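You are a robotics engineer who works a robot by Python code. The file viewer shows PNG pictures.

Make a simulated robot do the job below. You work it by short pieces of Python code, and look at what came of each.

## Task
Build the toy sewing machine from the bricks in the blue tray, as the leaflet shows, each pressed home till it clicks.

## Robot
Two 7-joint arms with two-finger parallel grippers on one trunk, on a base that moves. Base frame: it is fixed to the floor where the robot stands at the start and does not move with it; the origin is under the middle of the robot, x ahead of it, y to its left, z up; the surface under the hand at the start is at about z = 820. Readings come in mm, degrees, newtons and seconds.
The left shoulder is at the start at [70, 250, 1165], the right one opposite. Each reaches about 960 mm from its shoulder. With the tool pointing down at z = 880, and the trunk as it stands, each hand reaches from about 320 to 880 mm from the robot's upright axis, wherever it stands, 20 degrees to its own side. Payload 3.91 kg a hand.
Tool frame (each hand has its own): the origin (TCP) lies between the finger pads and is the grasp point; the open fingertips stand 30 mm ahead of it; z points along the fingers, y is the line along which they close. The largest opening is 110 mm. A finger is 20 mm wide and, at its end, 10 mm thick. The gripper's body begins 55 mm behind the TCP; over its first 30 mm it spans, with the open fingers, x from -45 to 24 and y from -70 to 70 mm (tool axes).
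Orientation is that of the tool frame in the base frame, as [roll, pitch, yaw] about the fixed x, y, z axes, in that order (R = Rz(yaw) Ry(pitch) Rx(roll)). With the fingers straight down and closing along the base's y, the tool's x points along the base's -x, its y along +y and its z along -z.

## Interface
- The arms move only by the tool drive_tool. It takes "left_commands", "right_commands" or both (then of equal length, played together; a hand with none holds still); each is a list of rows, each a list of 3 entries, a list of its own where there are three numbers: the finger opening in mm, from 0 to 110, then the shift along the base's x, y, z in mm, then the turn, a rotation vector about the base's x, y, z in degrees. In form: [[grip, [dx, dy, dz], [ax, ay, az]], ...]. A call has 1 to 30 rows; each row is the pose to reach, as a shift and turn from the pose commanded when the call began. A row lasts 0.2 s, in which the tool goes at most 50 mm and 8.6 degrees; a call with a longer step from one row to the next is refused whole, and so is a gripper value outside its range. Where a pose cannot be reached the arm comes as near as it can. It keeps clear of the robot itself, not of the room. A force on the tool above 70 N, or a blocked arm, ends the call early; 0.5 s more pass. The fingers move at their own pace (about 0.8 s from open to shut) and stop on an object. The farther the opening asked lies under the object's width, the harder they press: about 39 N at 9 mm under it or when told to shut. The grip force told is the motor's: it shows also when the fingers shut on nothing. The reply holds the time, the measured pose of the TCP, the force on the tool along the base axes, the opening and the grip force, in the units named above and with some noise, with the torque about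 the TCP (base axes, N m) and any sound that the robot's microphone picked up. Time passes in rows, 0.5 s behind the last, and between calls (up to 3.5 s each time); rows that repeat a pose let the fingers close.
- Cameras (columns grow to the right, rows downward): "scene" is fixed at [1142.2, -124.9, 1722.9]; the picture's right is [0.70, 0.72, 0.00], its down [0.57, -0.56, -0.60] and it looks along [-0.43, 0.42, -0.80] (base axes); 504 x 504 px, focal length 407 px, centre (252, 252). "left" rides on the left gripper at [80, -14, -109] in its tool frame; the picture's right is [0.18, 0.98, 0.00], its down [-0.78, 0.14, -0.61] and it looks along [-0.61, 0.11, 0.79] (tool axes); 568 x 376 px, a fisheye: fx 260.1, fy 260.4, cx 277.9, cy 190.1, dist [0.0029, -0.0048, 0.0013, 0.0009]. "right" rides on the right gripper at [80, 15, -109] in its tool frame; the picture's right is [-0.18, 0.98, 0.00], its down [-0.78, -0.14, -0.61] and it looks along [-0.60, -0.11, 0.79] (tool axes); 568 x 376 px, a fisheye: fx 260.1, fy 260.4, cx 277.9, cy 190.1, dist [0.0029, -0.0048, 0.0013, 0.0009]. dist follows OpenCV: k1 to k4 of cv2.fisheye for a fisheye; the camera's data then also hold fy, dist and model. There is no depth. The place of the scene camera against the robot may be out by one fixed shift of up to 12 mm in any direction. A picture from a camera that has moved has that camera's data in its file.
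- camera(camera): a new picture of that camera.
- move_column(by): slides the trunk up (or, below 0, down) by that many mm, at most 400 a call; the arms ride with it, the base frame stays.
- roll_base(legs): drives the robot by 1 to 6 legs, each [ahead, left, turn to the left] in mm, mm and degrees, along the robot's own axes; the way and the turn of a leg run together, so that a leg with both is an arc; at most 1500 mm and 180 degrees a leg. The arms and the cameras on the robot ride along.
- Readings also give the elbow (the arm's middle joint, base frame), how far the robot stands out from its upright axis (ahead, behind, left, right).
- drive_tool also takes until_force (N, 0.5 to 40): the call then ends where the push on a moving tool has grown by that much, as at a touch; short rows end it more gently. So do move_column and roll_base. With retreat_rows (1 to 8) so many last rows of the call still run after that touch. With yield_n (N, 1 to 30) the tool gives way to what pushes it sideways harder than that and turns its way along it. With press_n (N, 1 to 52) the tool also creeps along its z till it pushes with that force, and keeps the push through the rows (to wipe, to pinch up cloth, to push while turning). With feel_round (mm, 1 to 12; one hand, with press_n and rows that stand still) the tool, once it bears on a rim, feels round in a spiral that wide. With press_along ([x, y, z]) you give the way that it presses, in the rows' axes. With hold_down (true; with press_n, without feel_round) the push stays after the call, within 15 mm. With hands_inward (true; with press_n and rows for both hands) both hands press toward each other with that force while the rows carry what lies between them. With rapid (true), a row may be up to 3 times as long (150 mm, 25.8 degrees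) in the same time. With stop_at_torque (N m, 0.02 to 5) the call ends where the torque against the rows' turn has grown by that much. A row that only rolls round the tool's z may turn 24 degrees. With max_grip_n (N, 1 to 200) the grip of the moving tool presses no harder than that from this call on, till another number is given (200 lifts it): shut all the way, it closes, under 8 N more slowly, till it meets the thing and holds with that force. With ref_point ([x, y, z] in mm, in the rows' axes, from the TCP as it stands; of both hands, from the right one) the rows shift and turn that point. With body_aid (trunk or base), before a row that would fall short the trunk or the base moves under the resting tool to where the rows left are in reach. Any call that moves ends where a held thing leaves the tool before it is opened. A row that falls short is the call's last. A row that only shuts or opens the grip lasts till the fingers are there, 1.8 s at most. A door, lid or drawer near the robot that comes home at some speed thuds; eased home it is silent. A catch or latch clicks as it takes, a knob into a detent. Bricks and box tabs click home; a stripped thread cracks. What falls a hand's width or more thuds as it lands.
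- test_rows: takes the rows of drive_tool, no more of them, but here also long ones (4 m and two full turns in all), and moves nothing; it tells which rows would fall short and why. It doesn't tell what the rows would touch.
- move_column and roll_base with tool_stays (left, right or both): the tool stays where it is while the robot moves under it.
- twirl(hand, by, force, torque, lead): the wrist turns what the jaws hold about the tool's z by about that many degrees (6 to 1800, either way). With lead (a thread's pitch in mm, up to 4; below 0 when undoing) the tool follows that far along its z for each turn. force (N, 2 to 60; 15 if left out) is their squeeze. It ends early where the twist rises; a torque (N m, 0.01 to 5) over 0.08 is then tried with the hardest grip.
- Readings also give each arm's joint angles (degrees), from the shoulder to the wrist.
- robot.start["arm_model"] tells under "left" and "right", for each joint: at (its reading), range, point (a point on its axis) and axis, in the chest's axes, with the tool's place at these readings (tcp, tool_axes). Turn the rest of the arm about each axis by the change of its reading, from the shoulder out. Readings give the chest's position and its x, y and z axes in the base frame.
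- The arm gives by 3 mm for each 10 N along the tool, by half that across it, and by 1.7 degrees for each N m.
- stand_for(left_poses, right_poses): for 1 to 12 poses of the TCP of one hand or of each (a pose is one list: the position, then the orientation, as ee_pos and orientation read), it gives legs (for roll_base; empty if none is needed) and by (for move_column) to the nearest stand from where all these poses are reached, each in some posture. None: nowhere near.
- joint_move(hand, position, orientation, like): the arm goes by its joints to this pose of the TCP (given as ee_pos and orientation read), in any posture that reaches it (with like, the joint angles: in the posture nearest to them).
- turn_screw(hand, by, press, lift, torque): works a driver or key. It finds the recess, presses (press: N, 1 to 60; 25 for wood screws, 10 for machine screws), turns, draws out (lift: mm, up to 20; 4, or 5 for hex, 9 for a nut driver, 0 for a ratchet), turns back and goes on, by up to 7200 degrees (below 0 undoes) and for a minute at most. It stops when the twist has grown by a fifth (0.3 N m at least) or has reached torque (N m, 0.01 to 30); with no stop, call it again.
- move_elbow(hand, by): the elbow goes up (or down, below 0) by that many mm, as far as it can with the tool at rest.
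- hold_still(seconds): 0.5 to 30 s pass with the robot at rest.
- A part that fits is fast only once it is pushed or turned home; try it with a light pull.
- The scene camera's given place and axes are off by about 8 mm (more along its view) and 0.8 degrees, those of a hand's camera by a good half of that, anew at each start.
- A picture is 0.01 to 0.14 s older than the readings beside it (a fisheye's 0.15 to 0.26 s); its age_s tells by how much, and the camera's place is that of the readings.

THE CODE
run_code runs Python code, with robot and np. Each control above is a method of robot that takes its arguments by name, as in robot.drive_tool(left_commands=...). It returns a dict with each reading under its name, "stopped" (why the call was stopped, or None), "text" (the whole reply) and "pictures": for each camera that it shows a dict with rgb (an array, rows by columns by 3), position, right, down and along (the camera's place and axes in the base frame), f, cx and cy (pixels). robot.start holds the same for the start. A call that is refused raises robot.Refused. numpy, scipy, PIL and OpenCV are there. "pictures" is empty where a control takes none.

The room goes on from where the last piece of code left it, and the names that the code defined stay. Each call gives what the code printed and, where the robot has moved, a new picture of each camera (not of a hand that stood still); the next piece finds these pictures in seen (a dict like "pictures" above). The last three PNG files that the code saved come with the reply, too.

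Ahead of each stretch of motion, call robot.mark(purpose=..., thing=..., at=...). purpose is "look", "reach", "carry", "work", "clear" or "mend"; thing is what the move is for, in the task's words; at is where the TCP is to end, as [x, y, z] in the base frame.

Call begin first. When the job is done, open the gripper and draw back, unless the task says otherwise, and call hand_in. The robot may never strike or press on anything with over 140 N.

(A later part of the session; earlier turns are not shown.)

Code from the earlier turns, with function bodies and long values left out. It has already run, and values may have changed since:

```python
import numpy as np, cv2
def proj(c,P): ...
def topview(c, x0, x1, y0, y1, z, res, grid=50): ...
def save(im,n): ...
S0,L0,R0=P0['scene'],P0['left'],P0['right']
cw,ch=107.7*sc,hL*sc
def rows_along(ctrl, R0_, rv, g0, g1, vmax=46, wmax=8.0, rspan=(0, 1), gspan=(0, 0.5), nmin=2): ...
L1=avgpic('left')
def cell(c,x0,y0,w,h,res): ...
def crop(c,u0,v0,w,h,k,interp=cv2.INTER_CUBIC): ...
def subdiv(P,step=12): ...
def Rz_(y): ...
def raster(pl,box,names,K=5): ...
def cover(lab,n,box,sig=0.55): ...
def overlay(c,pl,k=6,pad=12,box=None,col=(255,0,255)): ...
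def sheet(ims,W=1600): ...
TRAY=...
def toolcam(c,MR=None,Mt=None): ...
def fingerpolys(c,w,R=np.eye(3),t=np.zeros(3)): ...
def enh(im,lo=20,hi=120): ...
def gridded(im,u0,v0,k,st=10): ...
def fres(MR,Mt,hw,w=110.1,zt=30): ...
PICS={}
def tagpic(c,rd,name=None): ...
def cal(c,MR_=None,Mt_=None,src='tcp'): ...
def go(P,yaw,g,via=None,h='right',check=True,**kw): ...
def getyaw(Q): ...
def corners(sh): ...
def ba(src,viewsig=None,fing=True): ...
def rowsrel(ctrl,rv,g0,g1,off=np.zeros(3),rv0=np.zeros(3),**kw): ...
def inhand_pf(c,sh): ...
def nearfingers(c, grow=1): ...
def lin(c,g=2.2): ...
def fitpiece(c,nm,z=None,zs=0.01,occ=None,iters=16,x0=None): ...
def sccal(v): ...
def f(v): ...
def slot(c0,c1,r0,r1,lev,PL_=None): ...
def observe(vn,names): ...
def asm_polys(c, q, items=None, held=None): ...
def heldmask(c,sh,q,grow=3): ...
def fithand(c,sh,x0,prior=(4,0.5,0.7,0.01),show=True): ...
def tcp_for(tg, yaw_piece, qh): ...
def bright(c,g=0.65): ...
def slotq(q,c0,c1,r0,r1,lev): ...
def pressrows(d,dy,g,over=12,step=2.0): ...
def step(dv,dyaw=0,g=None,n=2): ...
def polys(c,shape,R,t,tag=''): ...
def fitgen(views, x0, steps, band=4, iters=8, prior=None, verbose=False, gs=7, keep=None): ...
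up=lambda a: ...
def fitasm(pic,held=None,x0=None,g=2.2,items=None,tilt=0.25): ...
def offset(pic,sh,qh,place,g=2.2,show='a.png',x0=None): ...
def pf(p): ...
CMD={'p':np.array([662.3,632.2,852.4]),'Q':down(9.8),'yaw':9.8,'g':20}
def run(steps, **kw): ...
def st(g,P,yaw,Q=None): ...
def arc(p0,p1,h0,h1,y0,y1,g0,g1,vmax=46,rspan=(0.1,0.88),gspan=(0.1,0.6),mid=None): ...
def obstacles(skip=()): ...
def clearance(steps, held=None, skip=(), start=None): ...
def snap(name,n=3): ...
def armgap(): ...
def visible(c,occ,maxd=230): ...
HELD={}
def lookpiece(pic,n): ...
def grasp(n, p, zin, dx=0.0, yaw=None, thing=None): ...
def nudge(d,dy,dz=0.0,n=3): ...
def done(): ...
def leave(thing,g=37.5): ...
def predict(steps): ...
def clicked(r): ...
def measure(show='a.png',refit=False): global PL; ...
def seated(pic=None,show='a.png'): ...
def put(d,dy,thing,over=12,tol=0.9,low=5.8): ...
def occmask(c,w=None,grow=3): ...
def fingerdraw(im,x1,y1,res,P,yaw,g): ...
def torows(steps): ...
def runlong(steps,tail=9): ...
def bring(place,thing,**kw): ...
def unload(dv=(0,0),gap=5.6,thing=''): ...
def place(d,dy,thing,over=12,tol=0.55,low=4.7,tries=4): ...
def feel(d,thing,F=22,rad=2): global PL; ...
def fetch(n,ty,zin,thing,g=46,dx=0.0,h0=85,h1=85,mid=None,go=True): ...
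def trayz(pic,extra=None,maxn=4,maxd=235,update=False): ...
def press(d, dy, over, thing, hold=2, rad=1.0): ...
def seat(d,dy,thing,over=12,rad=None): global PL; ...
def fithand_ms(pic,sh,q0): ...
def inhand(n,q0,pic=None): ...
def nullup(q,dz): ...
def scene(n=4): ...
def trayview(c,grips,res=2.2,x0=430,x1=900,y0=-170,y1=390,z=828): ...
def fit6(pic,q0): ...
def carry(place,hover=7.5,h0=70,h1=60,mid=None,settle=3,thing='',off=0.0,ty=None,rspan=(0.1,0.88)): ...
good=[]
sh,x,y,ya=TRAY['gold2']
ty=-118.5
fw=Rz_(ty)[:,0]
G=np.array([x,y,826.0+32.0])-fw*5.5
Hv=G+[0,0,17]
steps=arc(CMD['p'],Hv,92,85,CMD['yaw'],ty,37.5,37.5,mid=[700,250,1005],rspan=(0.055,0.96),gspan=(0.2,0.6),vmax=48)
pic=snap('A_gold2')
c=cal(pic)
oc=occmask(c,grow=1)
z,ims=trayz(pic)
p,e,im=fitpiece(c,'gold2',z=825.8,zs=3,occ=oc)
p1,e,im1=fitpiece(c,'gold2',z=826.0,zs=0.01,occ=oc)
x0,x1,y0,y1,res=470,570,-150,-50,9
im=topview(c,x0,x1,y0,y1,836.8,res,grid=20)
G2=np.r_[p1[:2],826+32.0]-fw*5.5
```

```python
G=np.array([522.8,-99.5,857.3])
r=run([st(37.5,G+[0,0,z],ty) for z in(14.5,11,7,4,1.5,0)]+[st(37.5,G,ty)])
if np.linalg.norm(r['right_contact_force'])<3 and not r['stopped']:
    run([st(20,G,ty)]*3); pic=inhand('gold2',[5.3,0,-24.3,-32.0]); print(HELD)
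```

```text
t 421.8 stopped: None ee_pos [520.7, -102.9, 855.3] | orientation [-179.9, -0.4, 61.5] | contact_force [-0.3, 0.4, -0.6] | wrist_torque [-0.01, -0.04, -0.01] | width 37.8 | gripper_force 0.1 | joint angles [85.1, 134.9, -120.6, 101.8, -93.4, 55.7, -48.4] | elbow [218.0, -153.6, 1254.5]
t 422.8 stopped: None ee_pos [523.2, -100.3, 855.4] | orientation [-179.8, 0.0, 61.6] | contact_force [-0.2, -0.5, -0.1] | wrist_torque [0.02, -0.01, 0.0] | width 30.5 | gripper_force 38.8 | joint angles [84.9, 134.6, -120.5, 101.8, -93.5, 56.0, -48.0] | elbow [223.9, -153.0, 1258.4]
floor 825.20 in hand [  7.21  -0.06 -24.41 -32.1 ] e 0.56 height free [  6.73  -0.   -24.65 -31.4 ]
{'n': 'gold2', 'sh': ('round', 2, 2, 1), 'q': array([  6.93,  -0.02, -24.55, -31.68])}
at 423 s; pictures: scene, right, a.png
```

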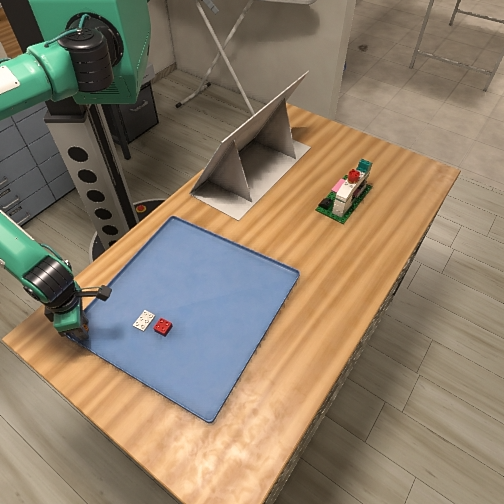

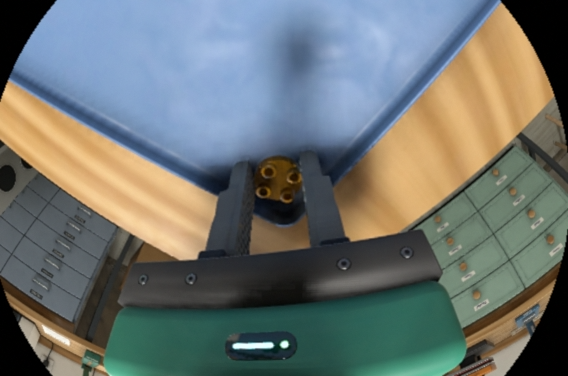

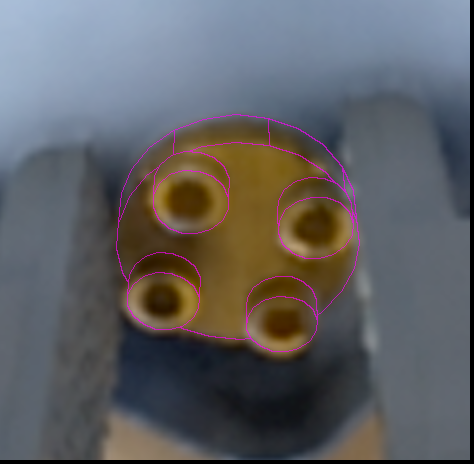

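```python
for z in(-30.4,-31.0,-31.6):
    print(fithand(pic,HELD['sh'],[6.5,0,-24.5,z],(4,.5,3,0.01)))
print(fitgen([(lin(pic),inhand_pf(pic,HELD['sh']),occmask(pic,grow=0))],np.r_[6.5,0,-24.5,-31,0,0],[.4,.4,1,.4,2,2],prior=[4,.5,3,1,4,4],iters=24,band=3))
HELD['q']=fithand(pic,HELD['sh'],[6.5,0,-24.5,-30.9],(4,.5,3,0.01))[0]
kw=dict(h0=150,h1=65,hover=6.2,mid=[700,250,1020])
steps=carry((6,7,1,2,18,-90),thing='second gold round plate',**kw); gp=predict(steps); print(np.round([np.r_[s_[1],s_[3]] for s_ in steps]))
print(robot.test_rows(right_commands=torows(steps[1::2]))['text'])
```

```text
(array([  6.04,   0.1 , -24.79, -30.4 ]), np.float64(0.5738745333592362))
(array([  6.46,   0.04, -24.67, -31.  ]), np.float64(0.5756808528412521))
(array([  6.87,  -0.02, -24.58, -31.6 ]), np.float64(0.5648898906164396))
(array([  7.2 ,   0.09, -24.25, -31.78,   1.33,  -0.97]), array([0.17, 0.08, 0.21, 0.2 , 0.4 , 0.28]), np.float64(0.5527784725793327))
37 gaps [99, 99, 99, 99, 99, 96, 94, 96, 99, 99, 99, 99, 99, 99, 99, 99, 99, 99, 99, 99, 77, 63, 46, 40, 36, 30, 24, 18, 13, 9, 6, 4, 2, 1, 1, 1, 1]
   predicted: least gap 139, end joints [ 82.  33. -85.  59. -96.  87.  38.] swivel -3 elbow [ 572.  352. 1194.]
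[[ 523.  -99.  863. -118.]
 [ 523.  -99.  871. -118.]
 [ 523.  -98.  885. -118.]
 [ 525.  -94.  903. -118.]
 [ 531.  -81.  924. -118.]
 [ 540.  -59.  942. -119.]
 [ 551.  -29.  957. -120.]
 [ 564.    7.  970. -122.]
 [ 577.   49.  981. -124.]
 [ 590.   92.  989. -125.]
 [ 603.  135.  996. -127.]
 [ 615.  179. 1002. -129.]
 [ 626.  223. 1007. -131.]
 [ 636.  267. 1011. -132.]
 [ 646.  311. 1015. -134.]
 [ 656.  355. 1018. -136.]
 [ 665.  400. 1021. -138.]
 [ 673.  445. 1023. -139.]
 [ 680.  490. 1024. -141.]
 [ 687.  534. 1025. -143.]
 [ 692.  574. 1025. -144.]
 [ 696.  609. 1024. -145.]
 [ 699.  639. 1022. -145.]
 [ 701.  663. 1019. -145.]
 [ 703.  681. 1015. -145.]
 [ 703.  693. 1009. -145.]
 [ 704.  697. 1002. -145.]
 [ 704.  697.  997. -145.]
 [ 704.  697.  992. -145.]
 [ 704.  697.  988. -145.]
 [ 704.  697.  985. -145.]
 [ 704.  697.  983. -145.]
 [ 704.  697.  981. -145.]
 [ 704.  697.  980. -145.]
 [ 704.  697.  980. -145.]
 [ 704.  697.  980. -145.]
 [ 704.  697.  980. -145.]]
every row is in reach
at 423 s; pictures: scene
```

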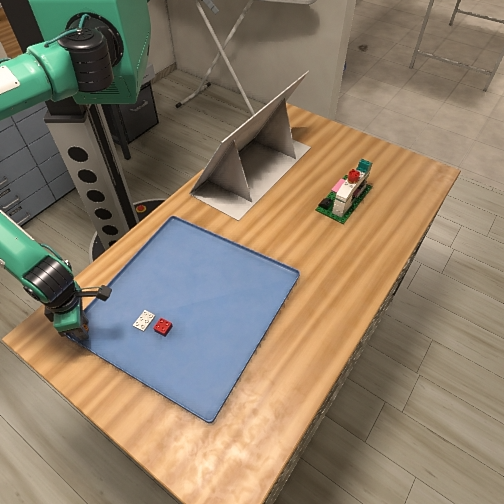

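```python
d,dy=bring((6,7,1,2,18,-90),'second gold round plate',**kw)
```

```text
37 gaps [99, 99, 99, 99, 99, 96, 94, 96, 99, 99, 99, 99, 99, 99, 99, 99, 99, 99, 99, 99, 77, 63, 46, 40, 36, 30, 24, 18, 13, 9, 6, 4, 2, 1, 1, 1, 1]
   predicted: least gap 139, end joints [ 82.  33. -85.  59. -96.  87.  38.] swivel -3 elbow [ 572.  352. 1194.]
t 429.6 stopped: None ee_pos [701.2, 697.9, 995.7] | orientation [-179.9, -0.2, 34.9] | contact_force [0.1, 0.1, 0.6] | wrist_torque [-0.03, 0.0, 0.04] | width 30.5 | gripper_force 39.4 | joint angles [84.0, 34.6, -87.0, 62.0, -94.2, 87.0, 38.8] | elbow [578.1, 345.2, 1206.5]
t 431.5 stopped: None ee_pos [703.6, 696.5, 978.8] | orientation [-179.9, -0.2, 34.9] | contact_force [0.2, -0.4, 0.1] | wrist_torque [-0.03, -0.01, 0.0] | width 30.5 | gripper_force 38.9 | joint angles [82.7, 34.5, -87.2, 61.6, -94.7, 85.7, 38.6] | elbow [579.5, 343.0, 1200.2]
   elbow swivel -2, arm axis to leaflet top 146
in hand [  6.39   0.05 -24.67 -30.9 ] refit [  6.29   0.08 -24.31 -30.9 ]
plate [678.36 706.97 -79.85 828.36  -0.1    0.01] e 0.45 | to go [-1.23  0.46 -5.55] (fwd 0.74 left -1.08) turn -0.08
at 432 s; pictures: scene, right, a.png
```

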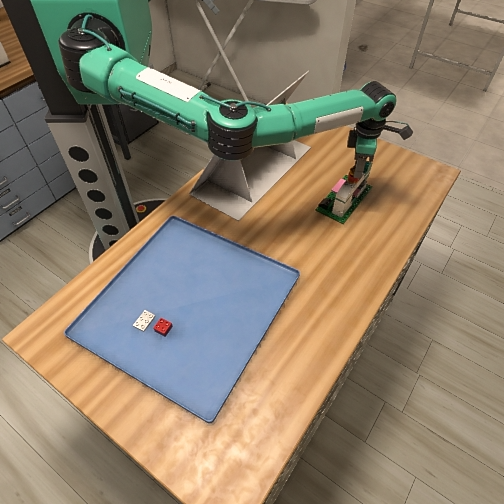

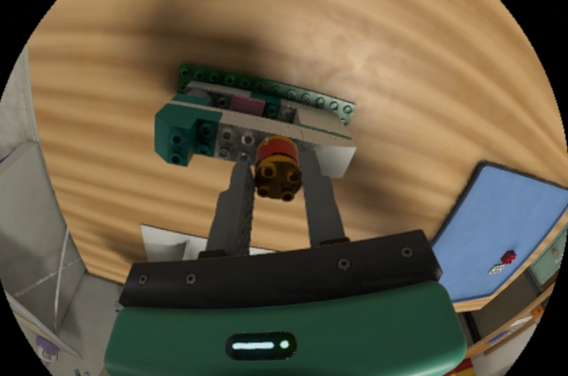

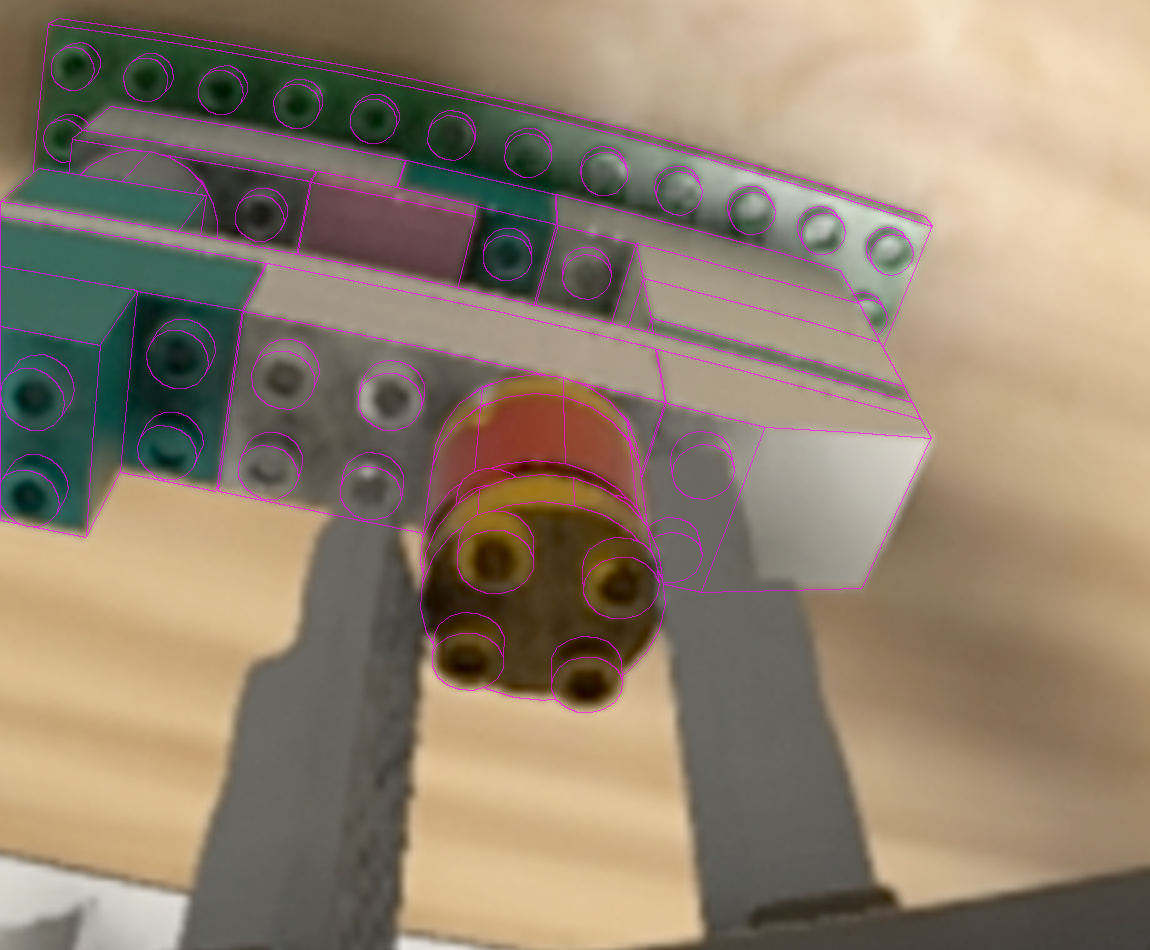

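```python
HELD['q']=np.array([6.5,0.06,-24.45,-31.1])
P=CMD['p']+np.array([-0.75,0.4,-0.5])
robot.mark(purpose='carry',thing='second gold round plate',at=[float(v) for v in CMD['p']+d])
run([st(20,P,CMD['yaw'])]*3); d,dy=measure(refit=True)
```

```text
t 432.2 stopped: None ee_pos [702.8, 697.0, 978.4] | orientation [-179.9, -0.2, 34.9] | contact_force [0.6, 0.0, -0.2] | wrist_torque [-0.04, -0.03, -0.01] | width 30.5 | gripper_force 38.6 | joint angles [82.8, 34.6, -87.2, 62.0, -94.7, 85.7, 38.8] | elbow [579.5, 343.0, 1200.2]
in hand [  6.5    0.06 -24.45 -31.1 ] refit [  6.53   0.07 -24.09 -31.1 ]
plate [679.48 706.68 -79.91 827.63  -0.15   0.  ] e 0.44 | to go [ 0.8  -0.13 -5.59] (fwd -0.58 left 0.57) turn -0.36
at 432 s; pictures: scene, a.png
```

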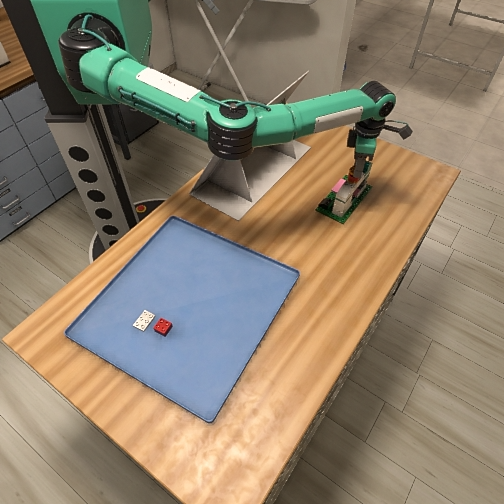

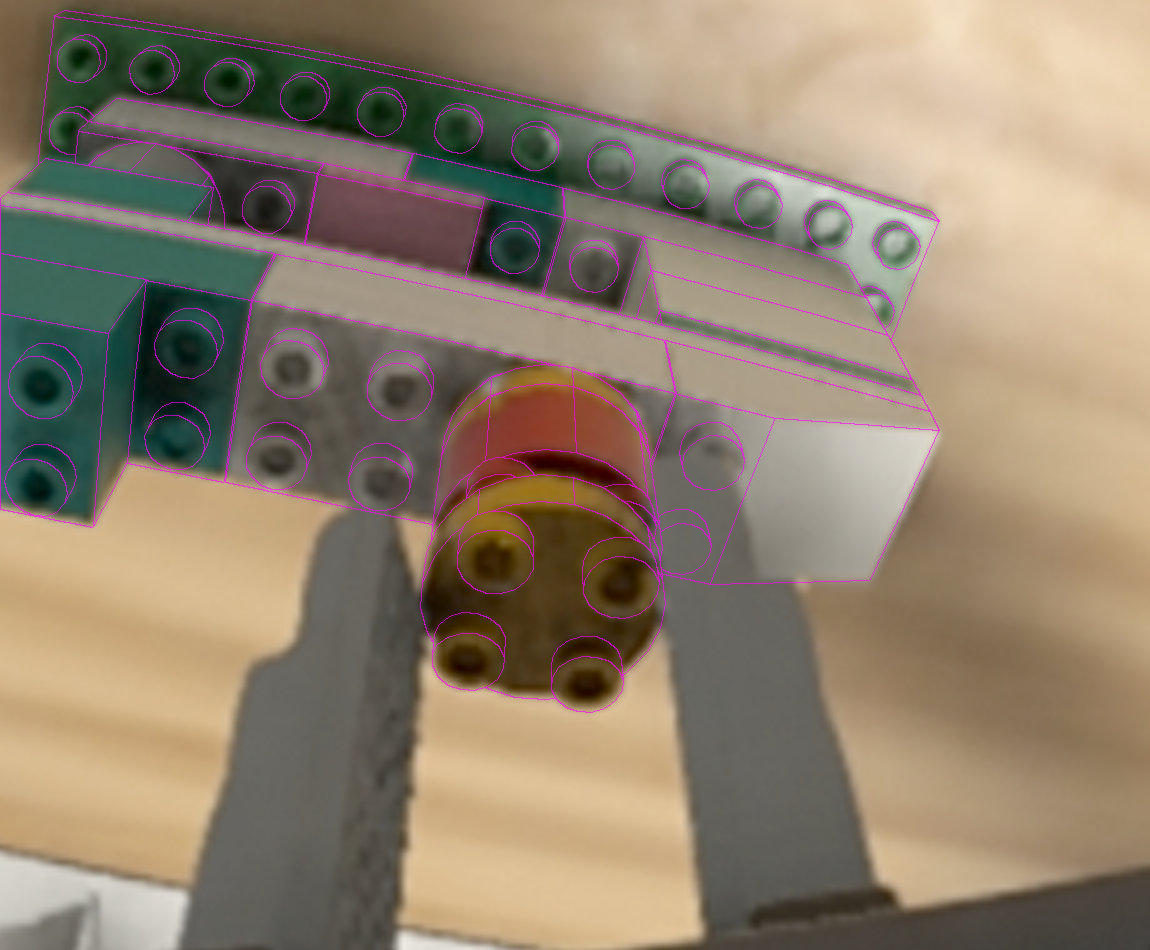

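```python
ok=seat(d,0,'second gold round plate',over=11,rad=0)
```

```text
t 434.5 stopped: None ee_pos [703.9, 697.5, 973.0] | orientation [-179.9, -0.4, 34.7] | contact_force [-0.1, -3.7, 22.2] | wrist_torque [-0.17, 0.08, -0.06] | width 30.5 | gripper_force 39.6 | joint angles [82.1, 34.1, -87.2, 60.8, -95.0, 85.0, 38.3] | elbow [575.7, 350.3, 1197.8]
   >> heard: click
plate [679.03 707.24 -79.88 828.1   -0.07   0.01] e 0.44 | to go [0.12 0.3  0.52] (fwd -0.27 left -0.18) turn -0.13
CLICK
at 435 s; pictures: scene, right, a.png
```

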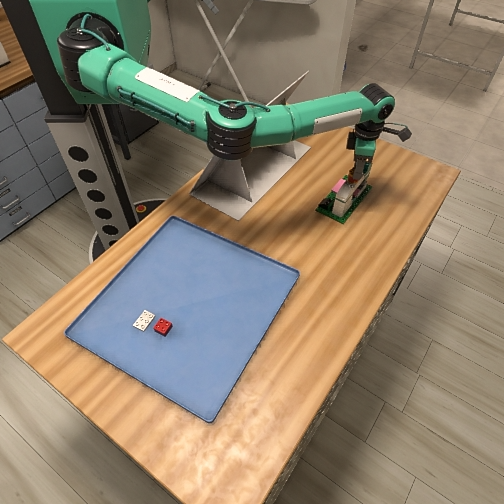

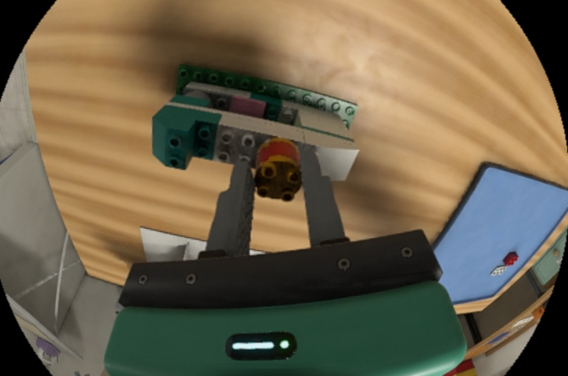

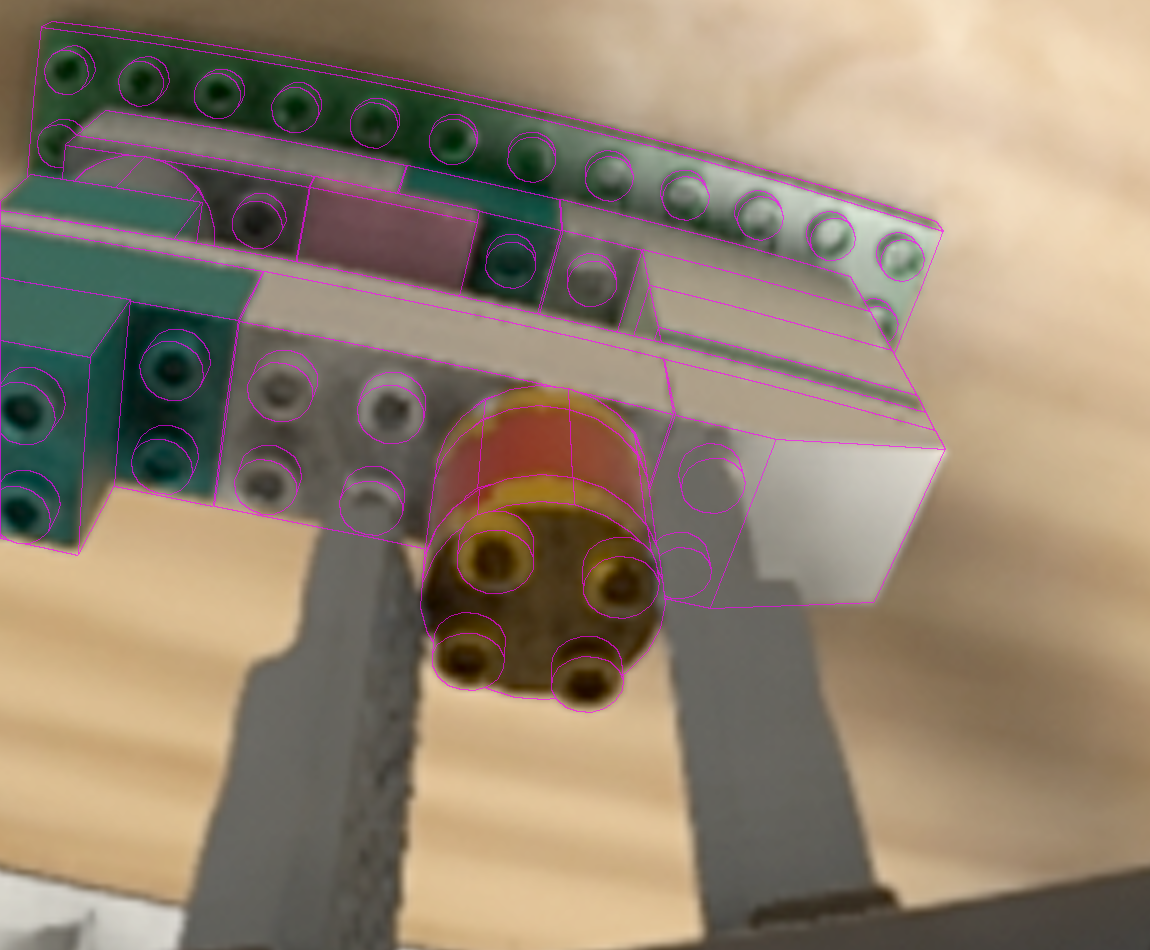

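```python
leave('second gold round plate',g=46)
p0=CMD['p']; E=p0+np.array([35,-40,135.])
rows=rows_along([p0,p0+[0,0,50],p0+[5,-5,100],E],None,[0,0,0],46,70,vmax=40,gspan=(0.3,0.9))
steps=[st(g,p0+np.array(d_),CMD['yaw']) for g,d_,a in rows]
print(clearance(steps)); gp=predict(steps); t=robot.test_rows(right_commands=torows(steps))['text']; print(t)
if gp>85 and 'every row' in t:
    robot.mark(purpose='clear',thing='toy sewing machine',at=[float(v) for v in E]); run(steps); armgap()
```

```text
t 435.6 stopped: None ee_pos [700.5, 695.7, 971.4] | orientation [-180.0, -0.2, 34.9] | contact_force [-0.4, 0.2, -0.2] | wrist_torque [0.0, 0.02, 0.03] | width 46.3 | gripper_force 0.1 | joint angles [82.1, 34.5, -87.3, 61.9, -95.0, 85.1, 39.0] | elbow [577.5, 341.7, 1194.8]
built: ['black', 'pink4', 'w4a', 't2a', 'w4c', 'gplate', 'pink2', 'w3a', 'w3b', 'ground', 't2b', 'tplate', 'long', 't3', 'w4b', 'wslope', 'tslope', 'gold1', 'rround', 'gold2']
[8, 10, 38, 72, 99, 99]
   predicted: least gap 144, end joints [ 92.  38. -85.  60. -92.  97.  34.] swivel -5 elbow [ 584.  323. 1256.]
every row is in reach
t 437.2 stopped: None ee_pos [736.1, 656.6, 1107.9] | orientation [-179.9, -0.3, 34.9] | contact_force [-0.7, 0.1, 1.3] | wrist_torque [-0.02, 0.01, 0.0] | width 70.5 | gripper_force 0.1 | joint angles [92.2, 39.0, -84.3, 62.2, -91.9, 96.7, 34.8] | elbow [587.1, 316.7, 1254.4]
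   elbow swivel -5, arm axis to leaflet top 199
at 437 s; pictures: scene, right
```

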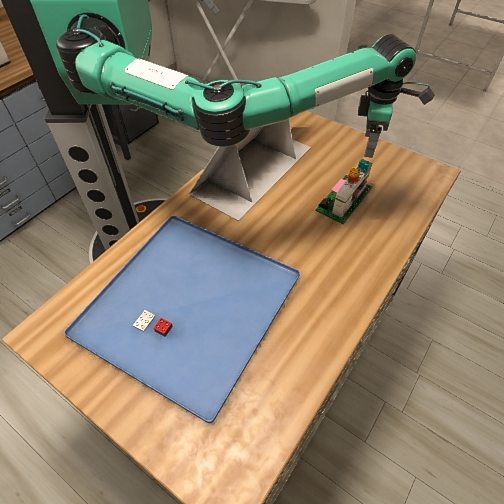

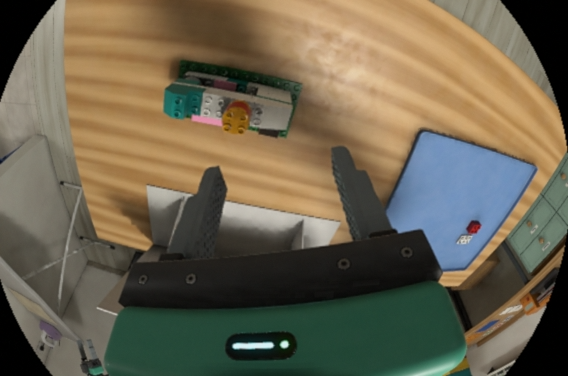

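```python
print(cw,ch)
save(cell(L1,0,0,450,310,3.6),'a.png')
pic=snap('END',n=6); c=cal(pic); q,e=fitasm(pic); print(q,e)
box=(150,45,170,110)
save(np.vstack([crop(c,*box,7),overlay(c,asm_polys(c,q),k=7,box=box)]),'b.png')
S5=scene(6); save(np.hstack([crop(S5,305,150,80,80,9),cv2.resize(cv2.absdiff(S5['rgb'],S0['rgb']),(720,720))]),'c.png')
```

```text
101.7765 87.37098634187043
[682.01 705.46 -79.84 829.77   0.05   0.17] 0.5737741059126333
at 437 s; pictures: a.png, b.png, c.png
```

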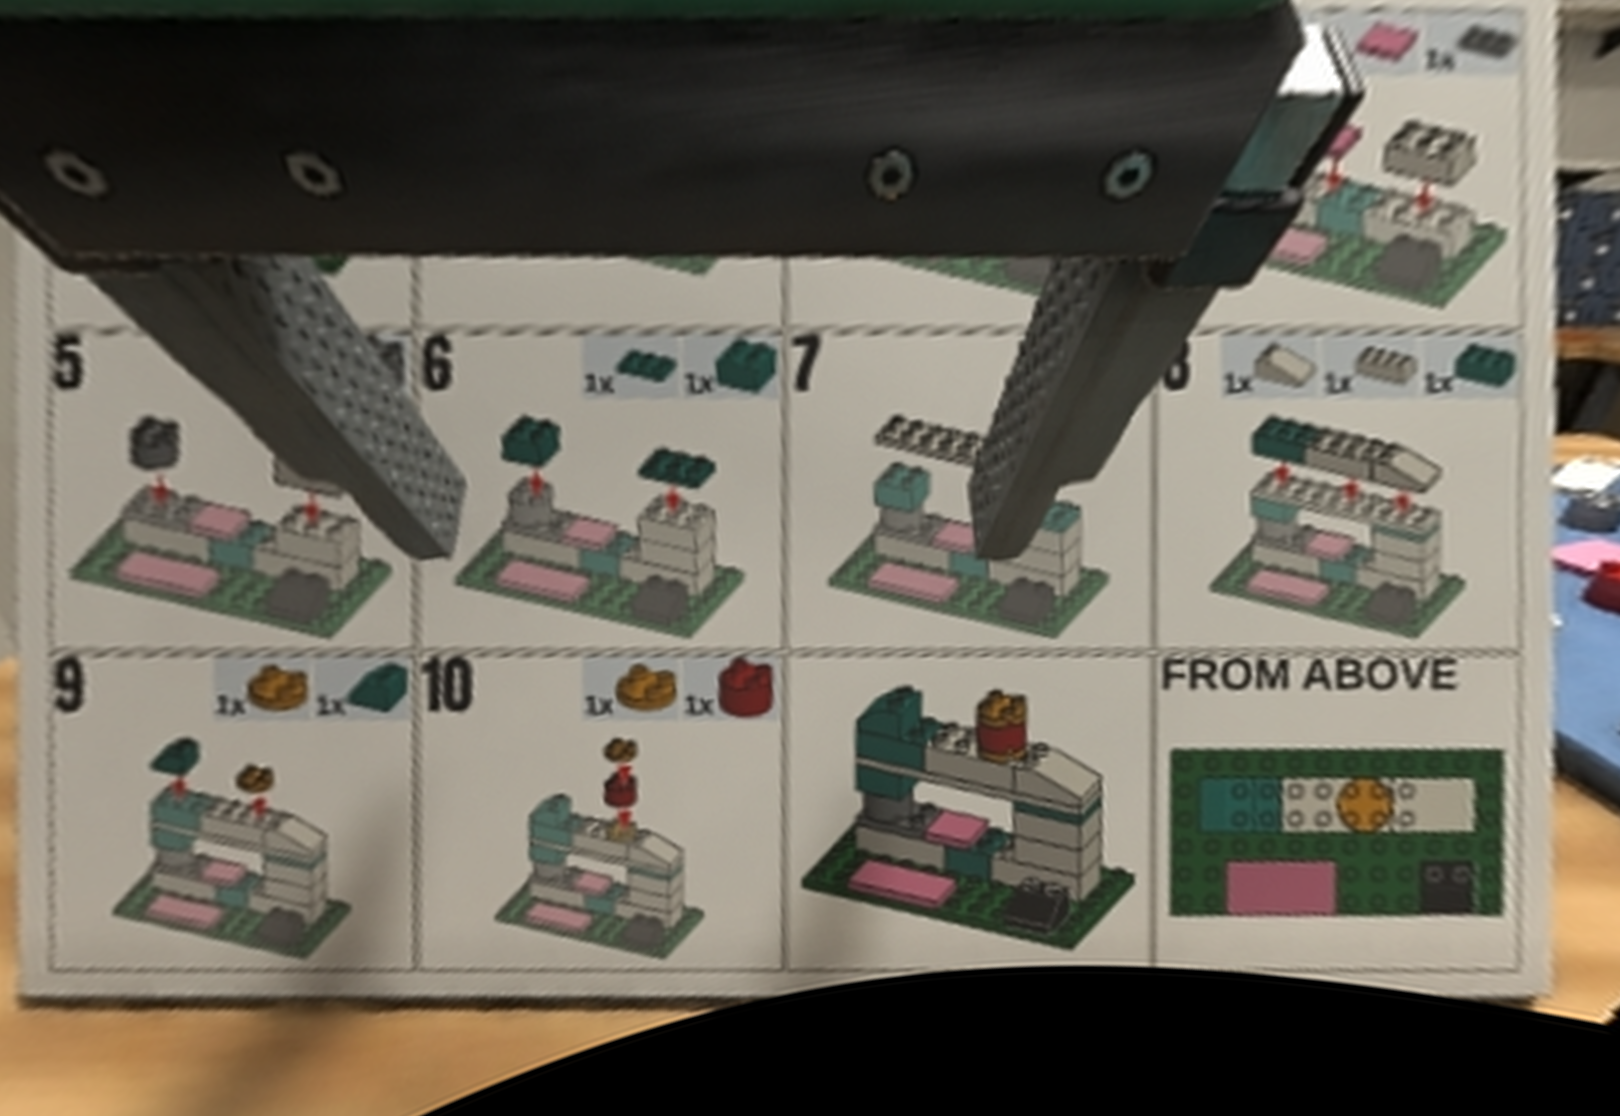

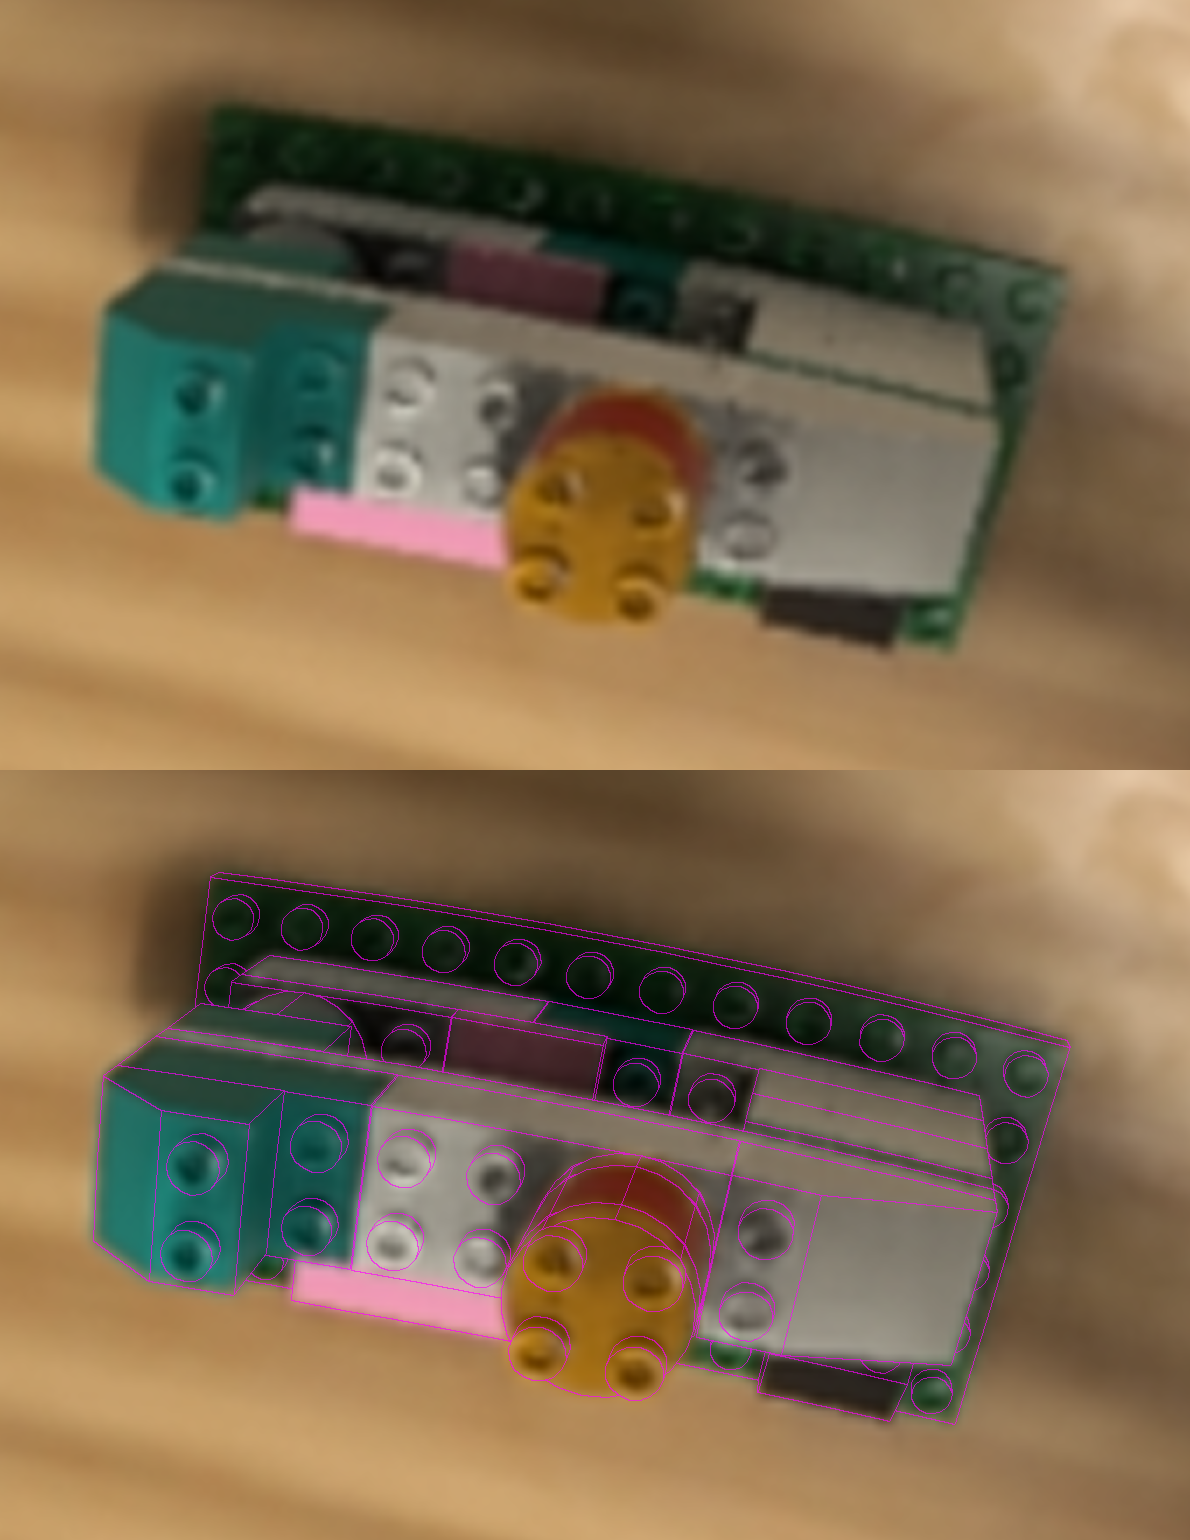

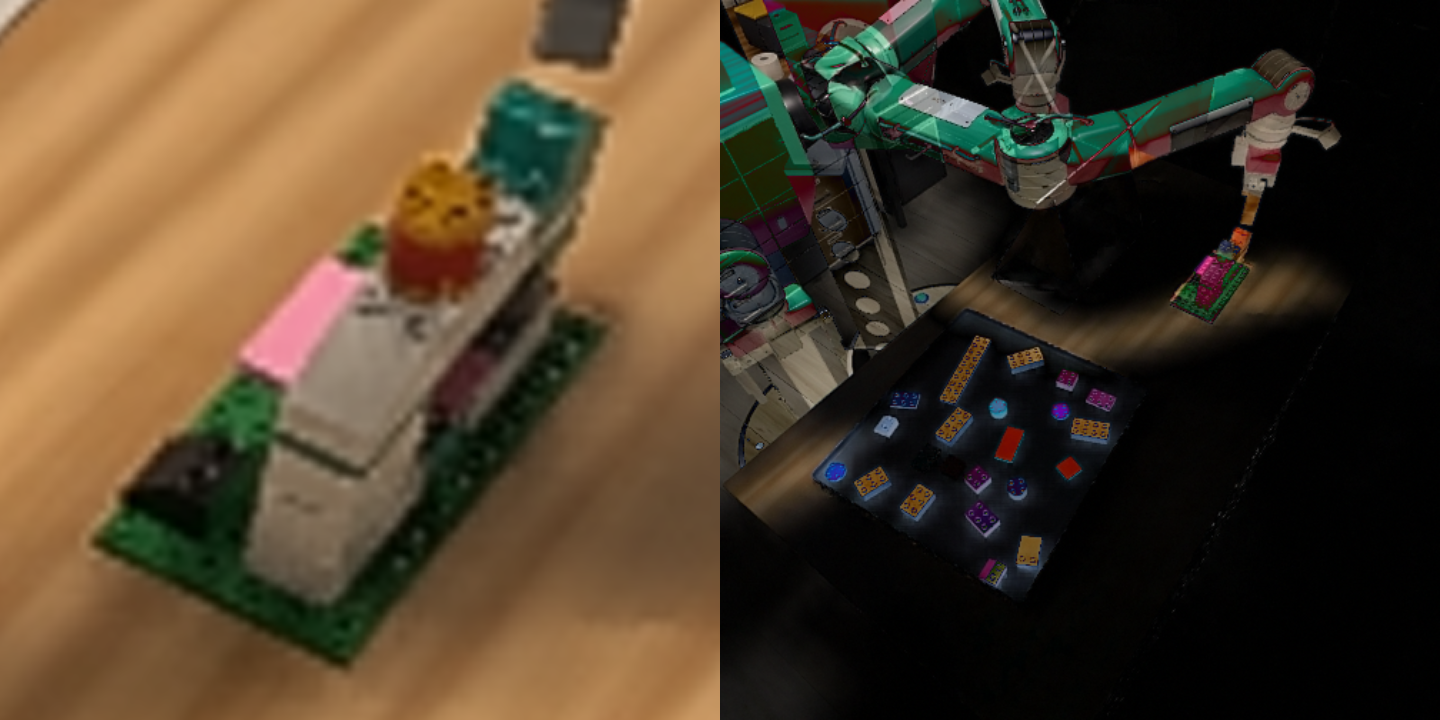

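Request:
hand_in()

```text
Handed in.
```

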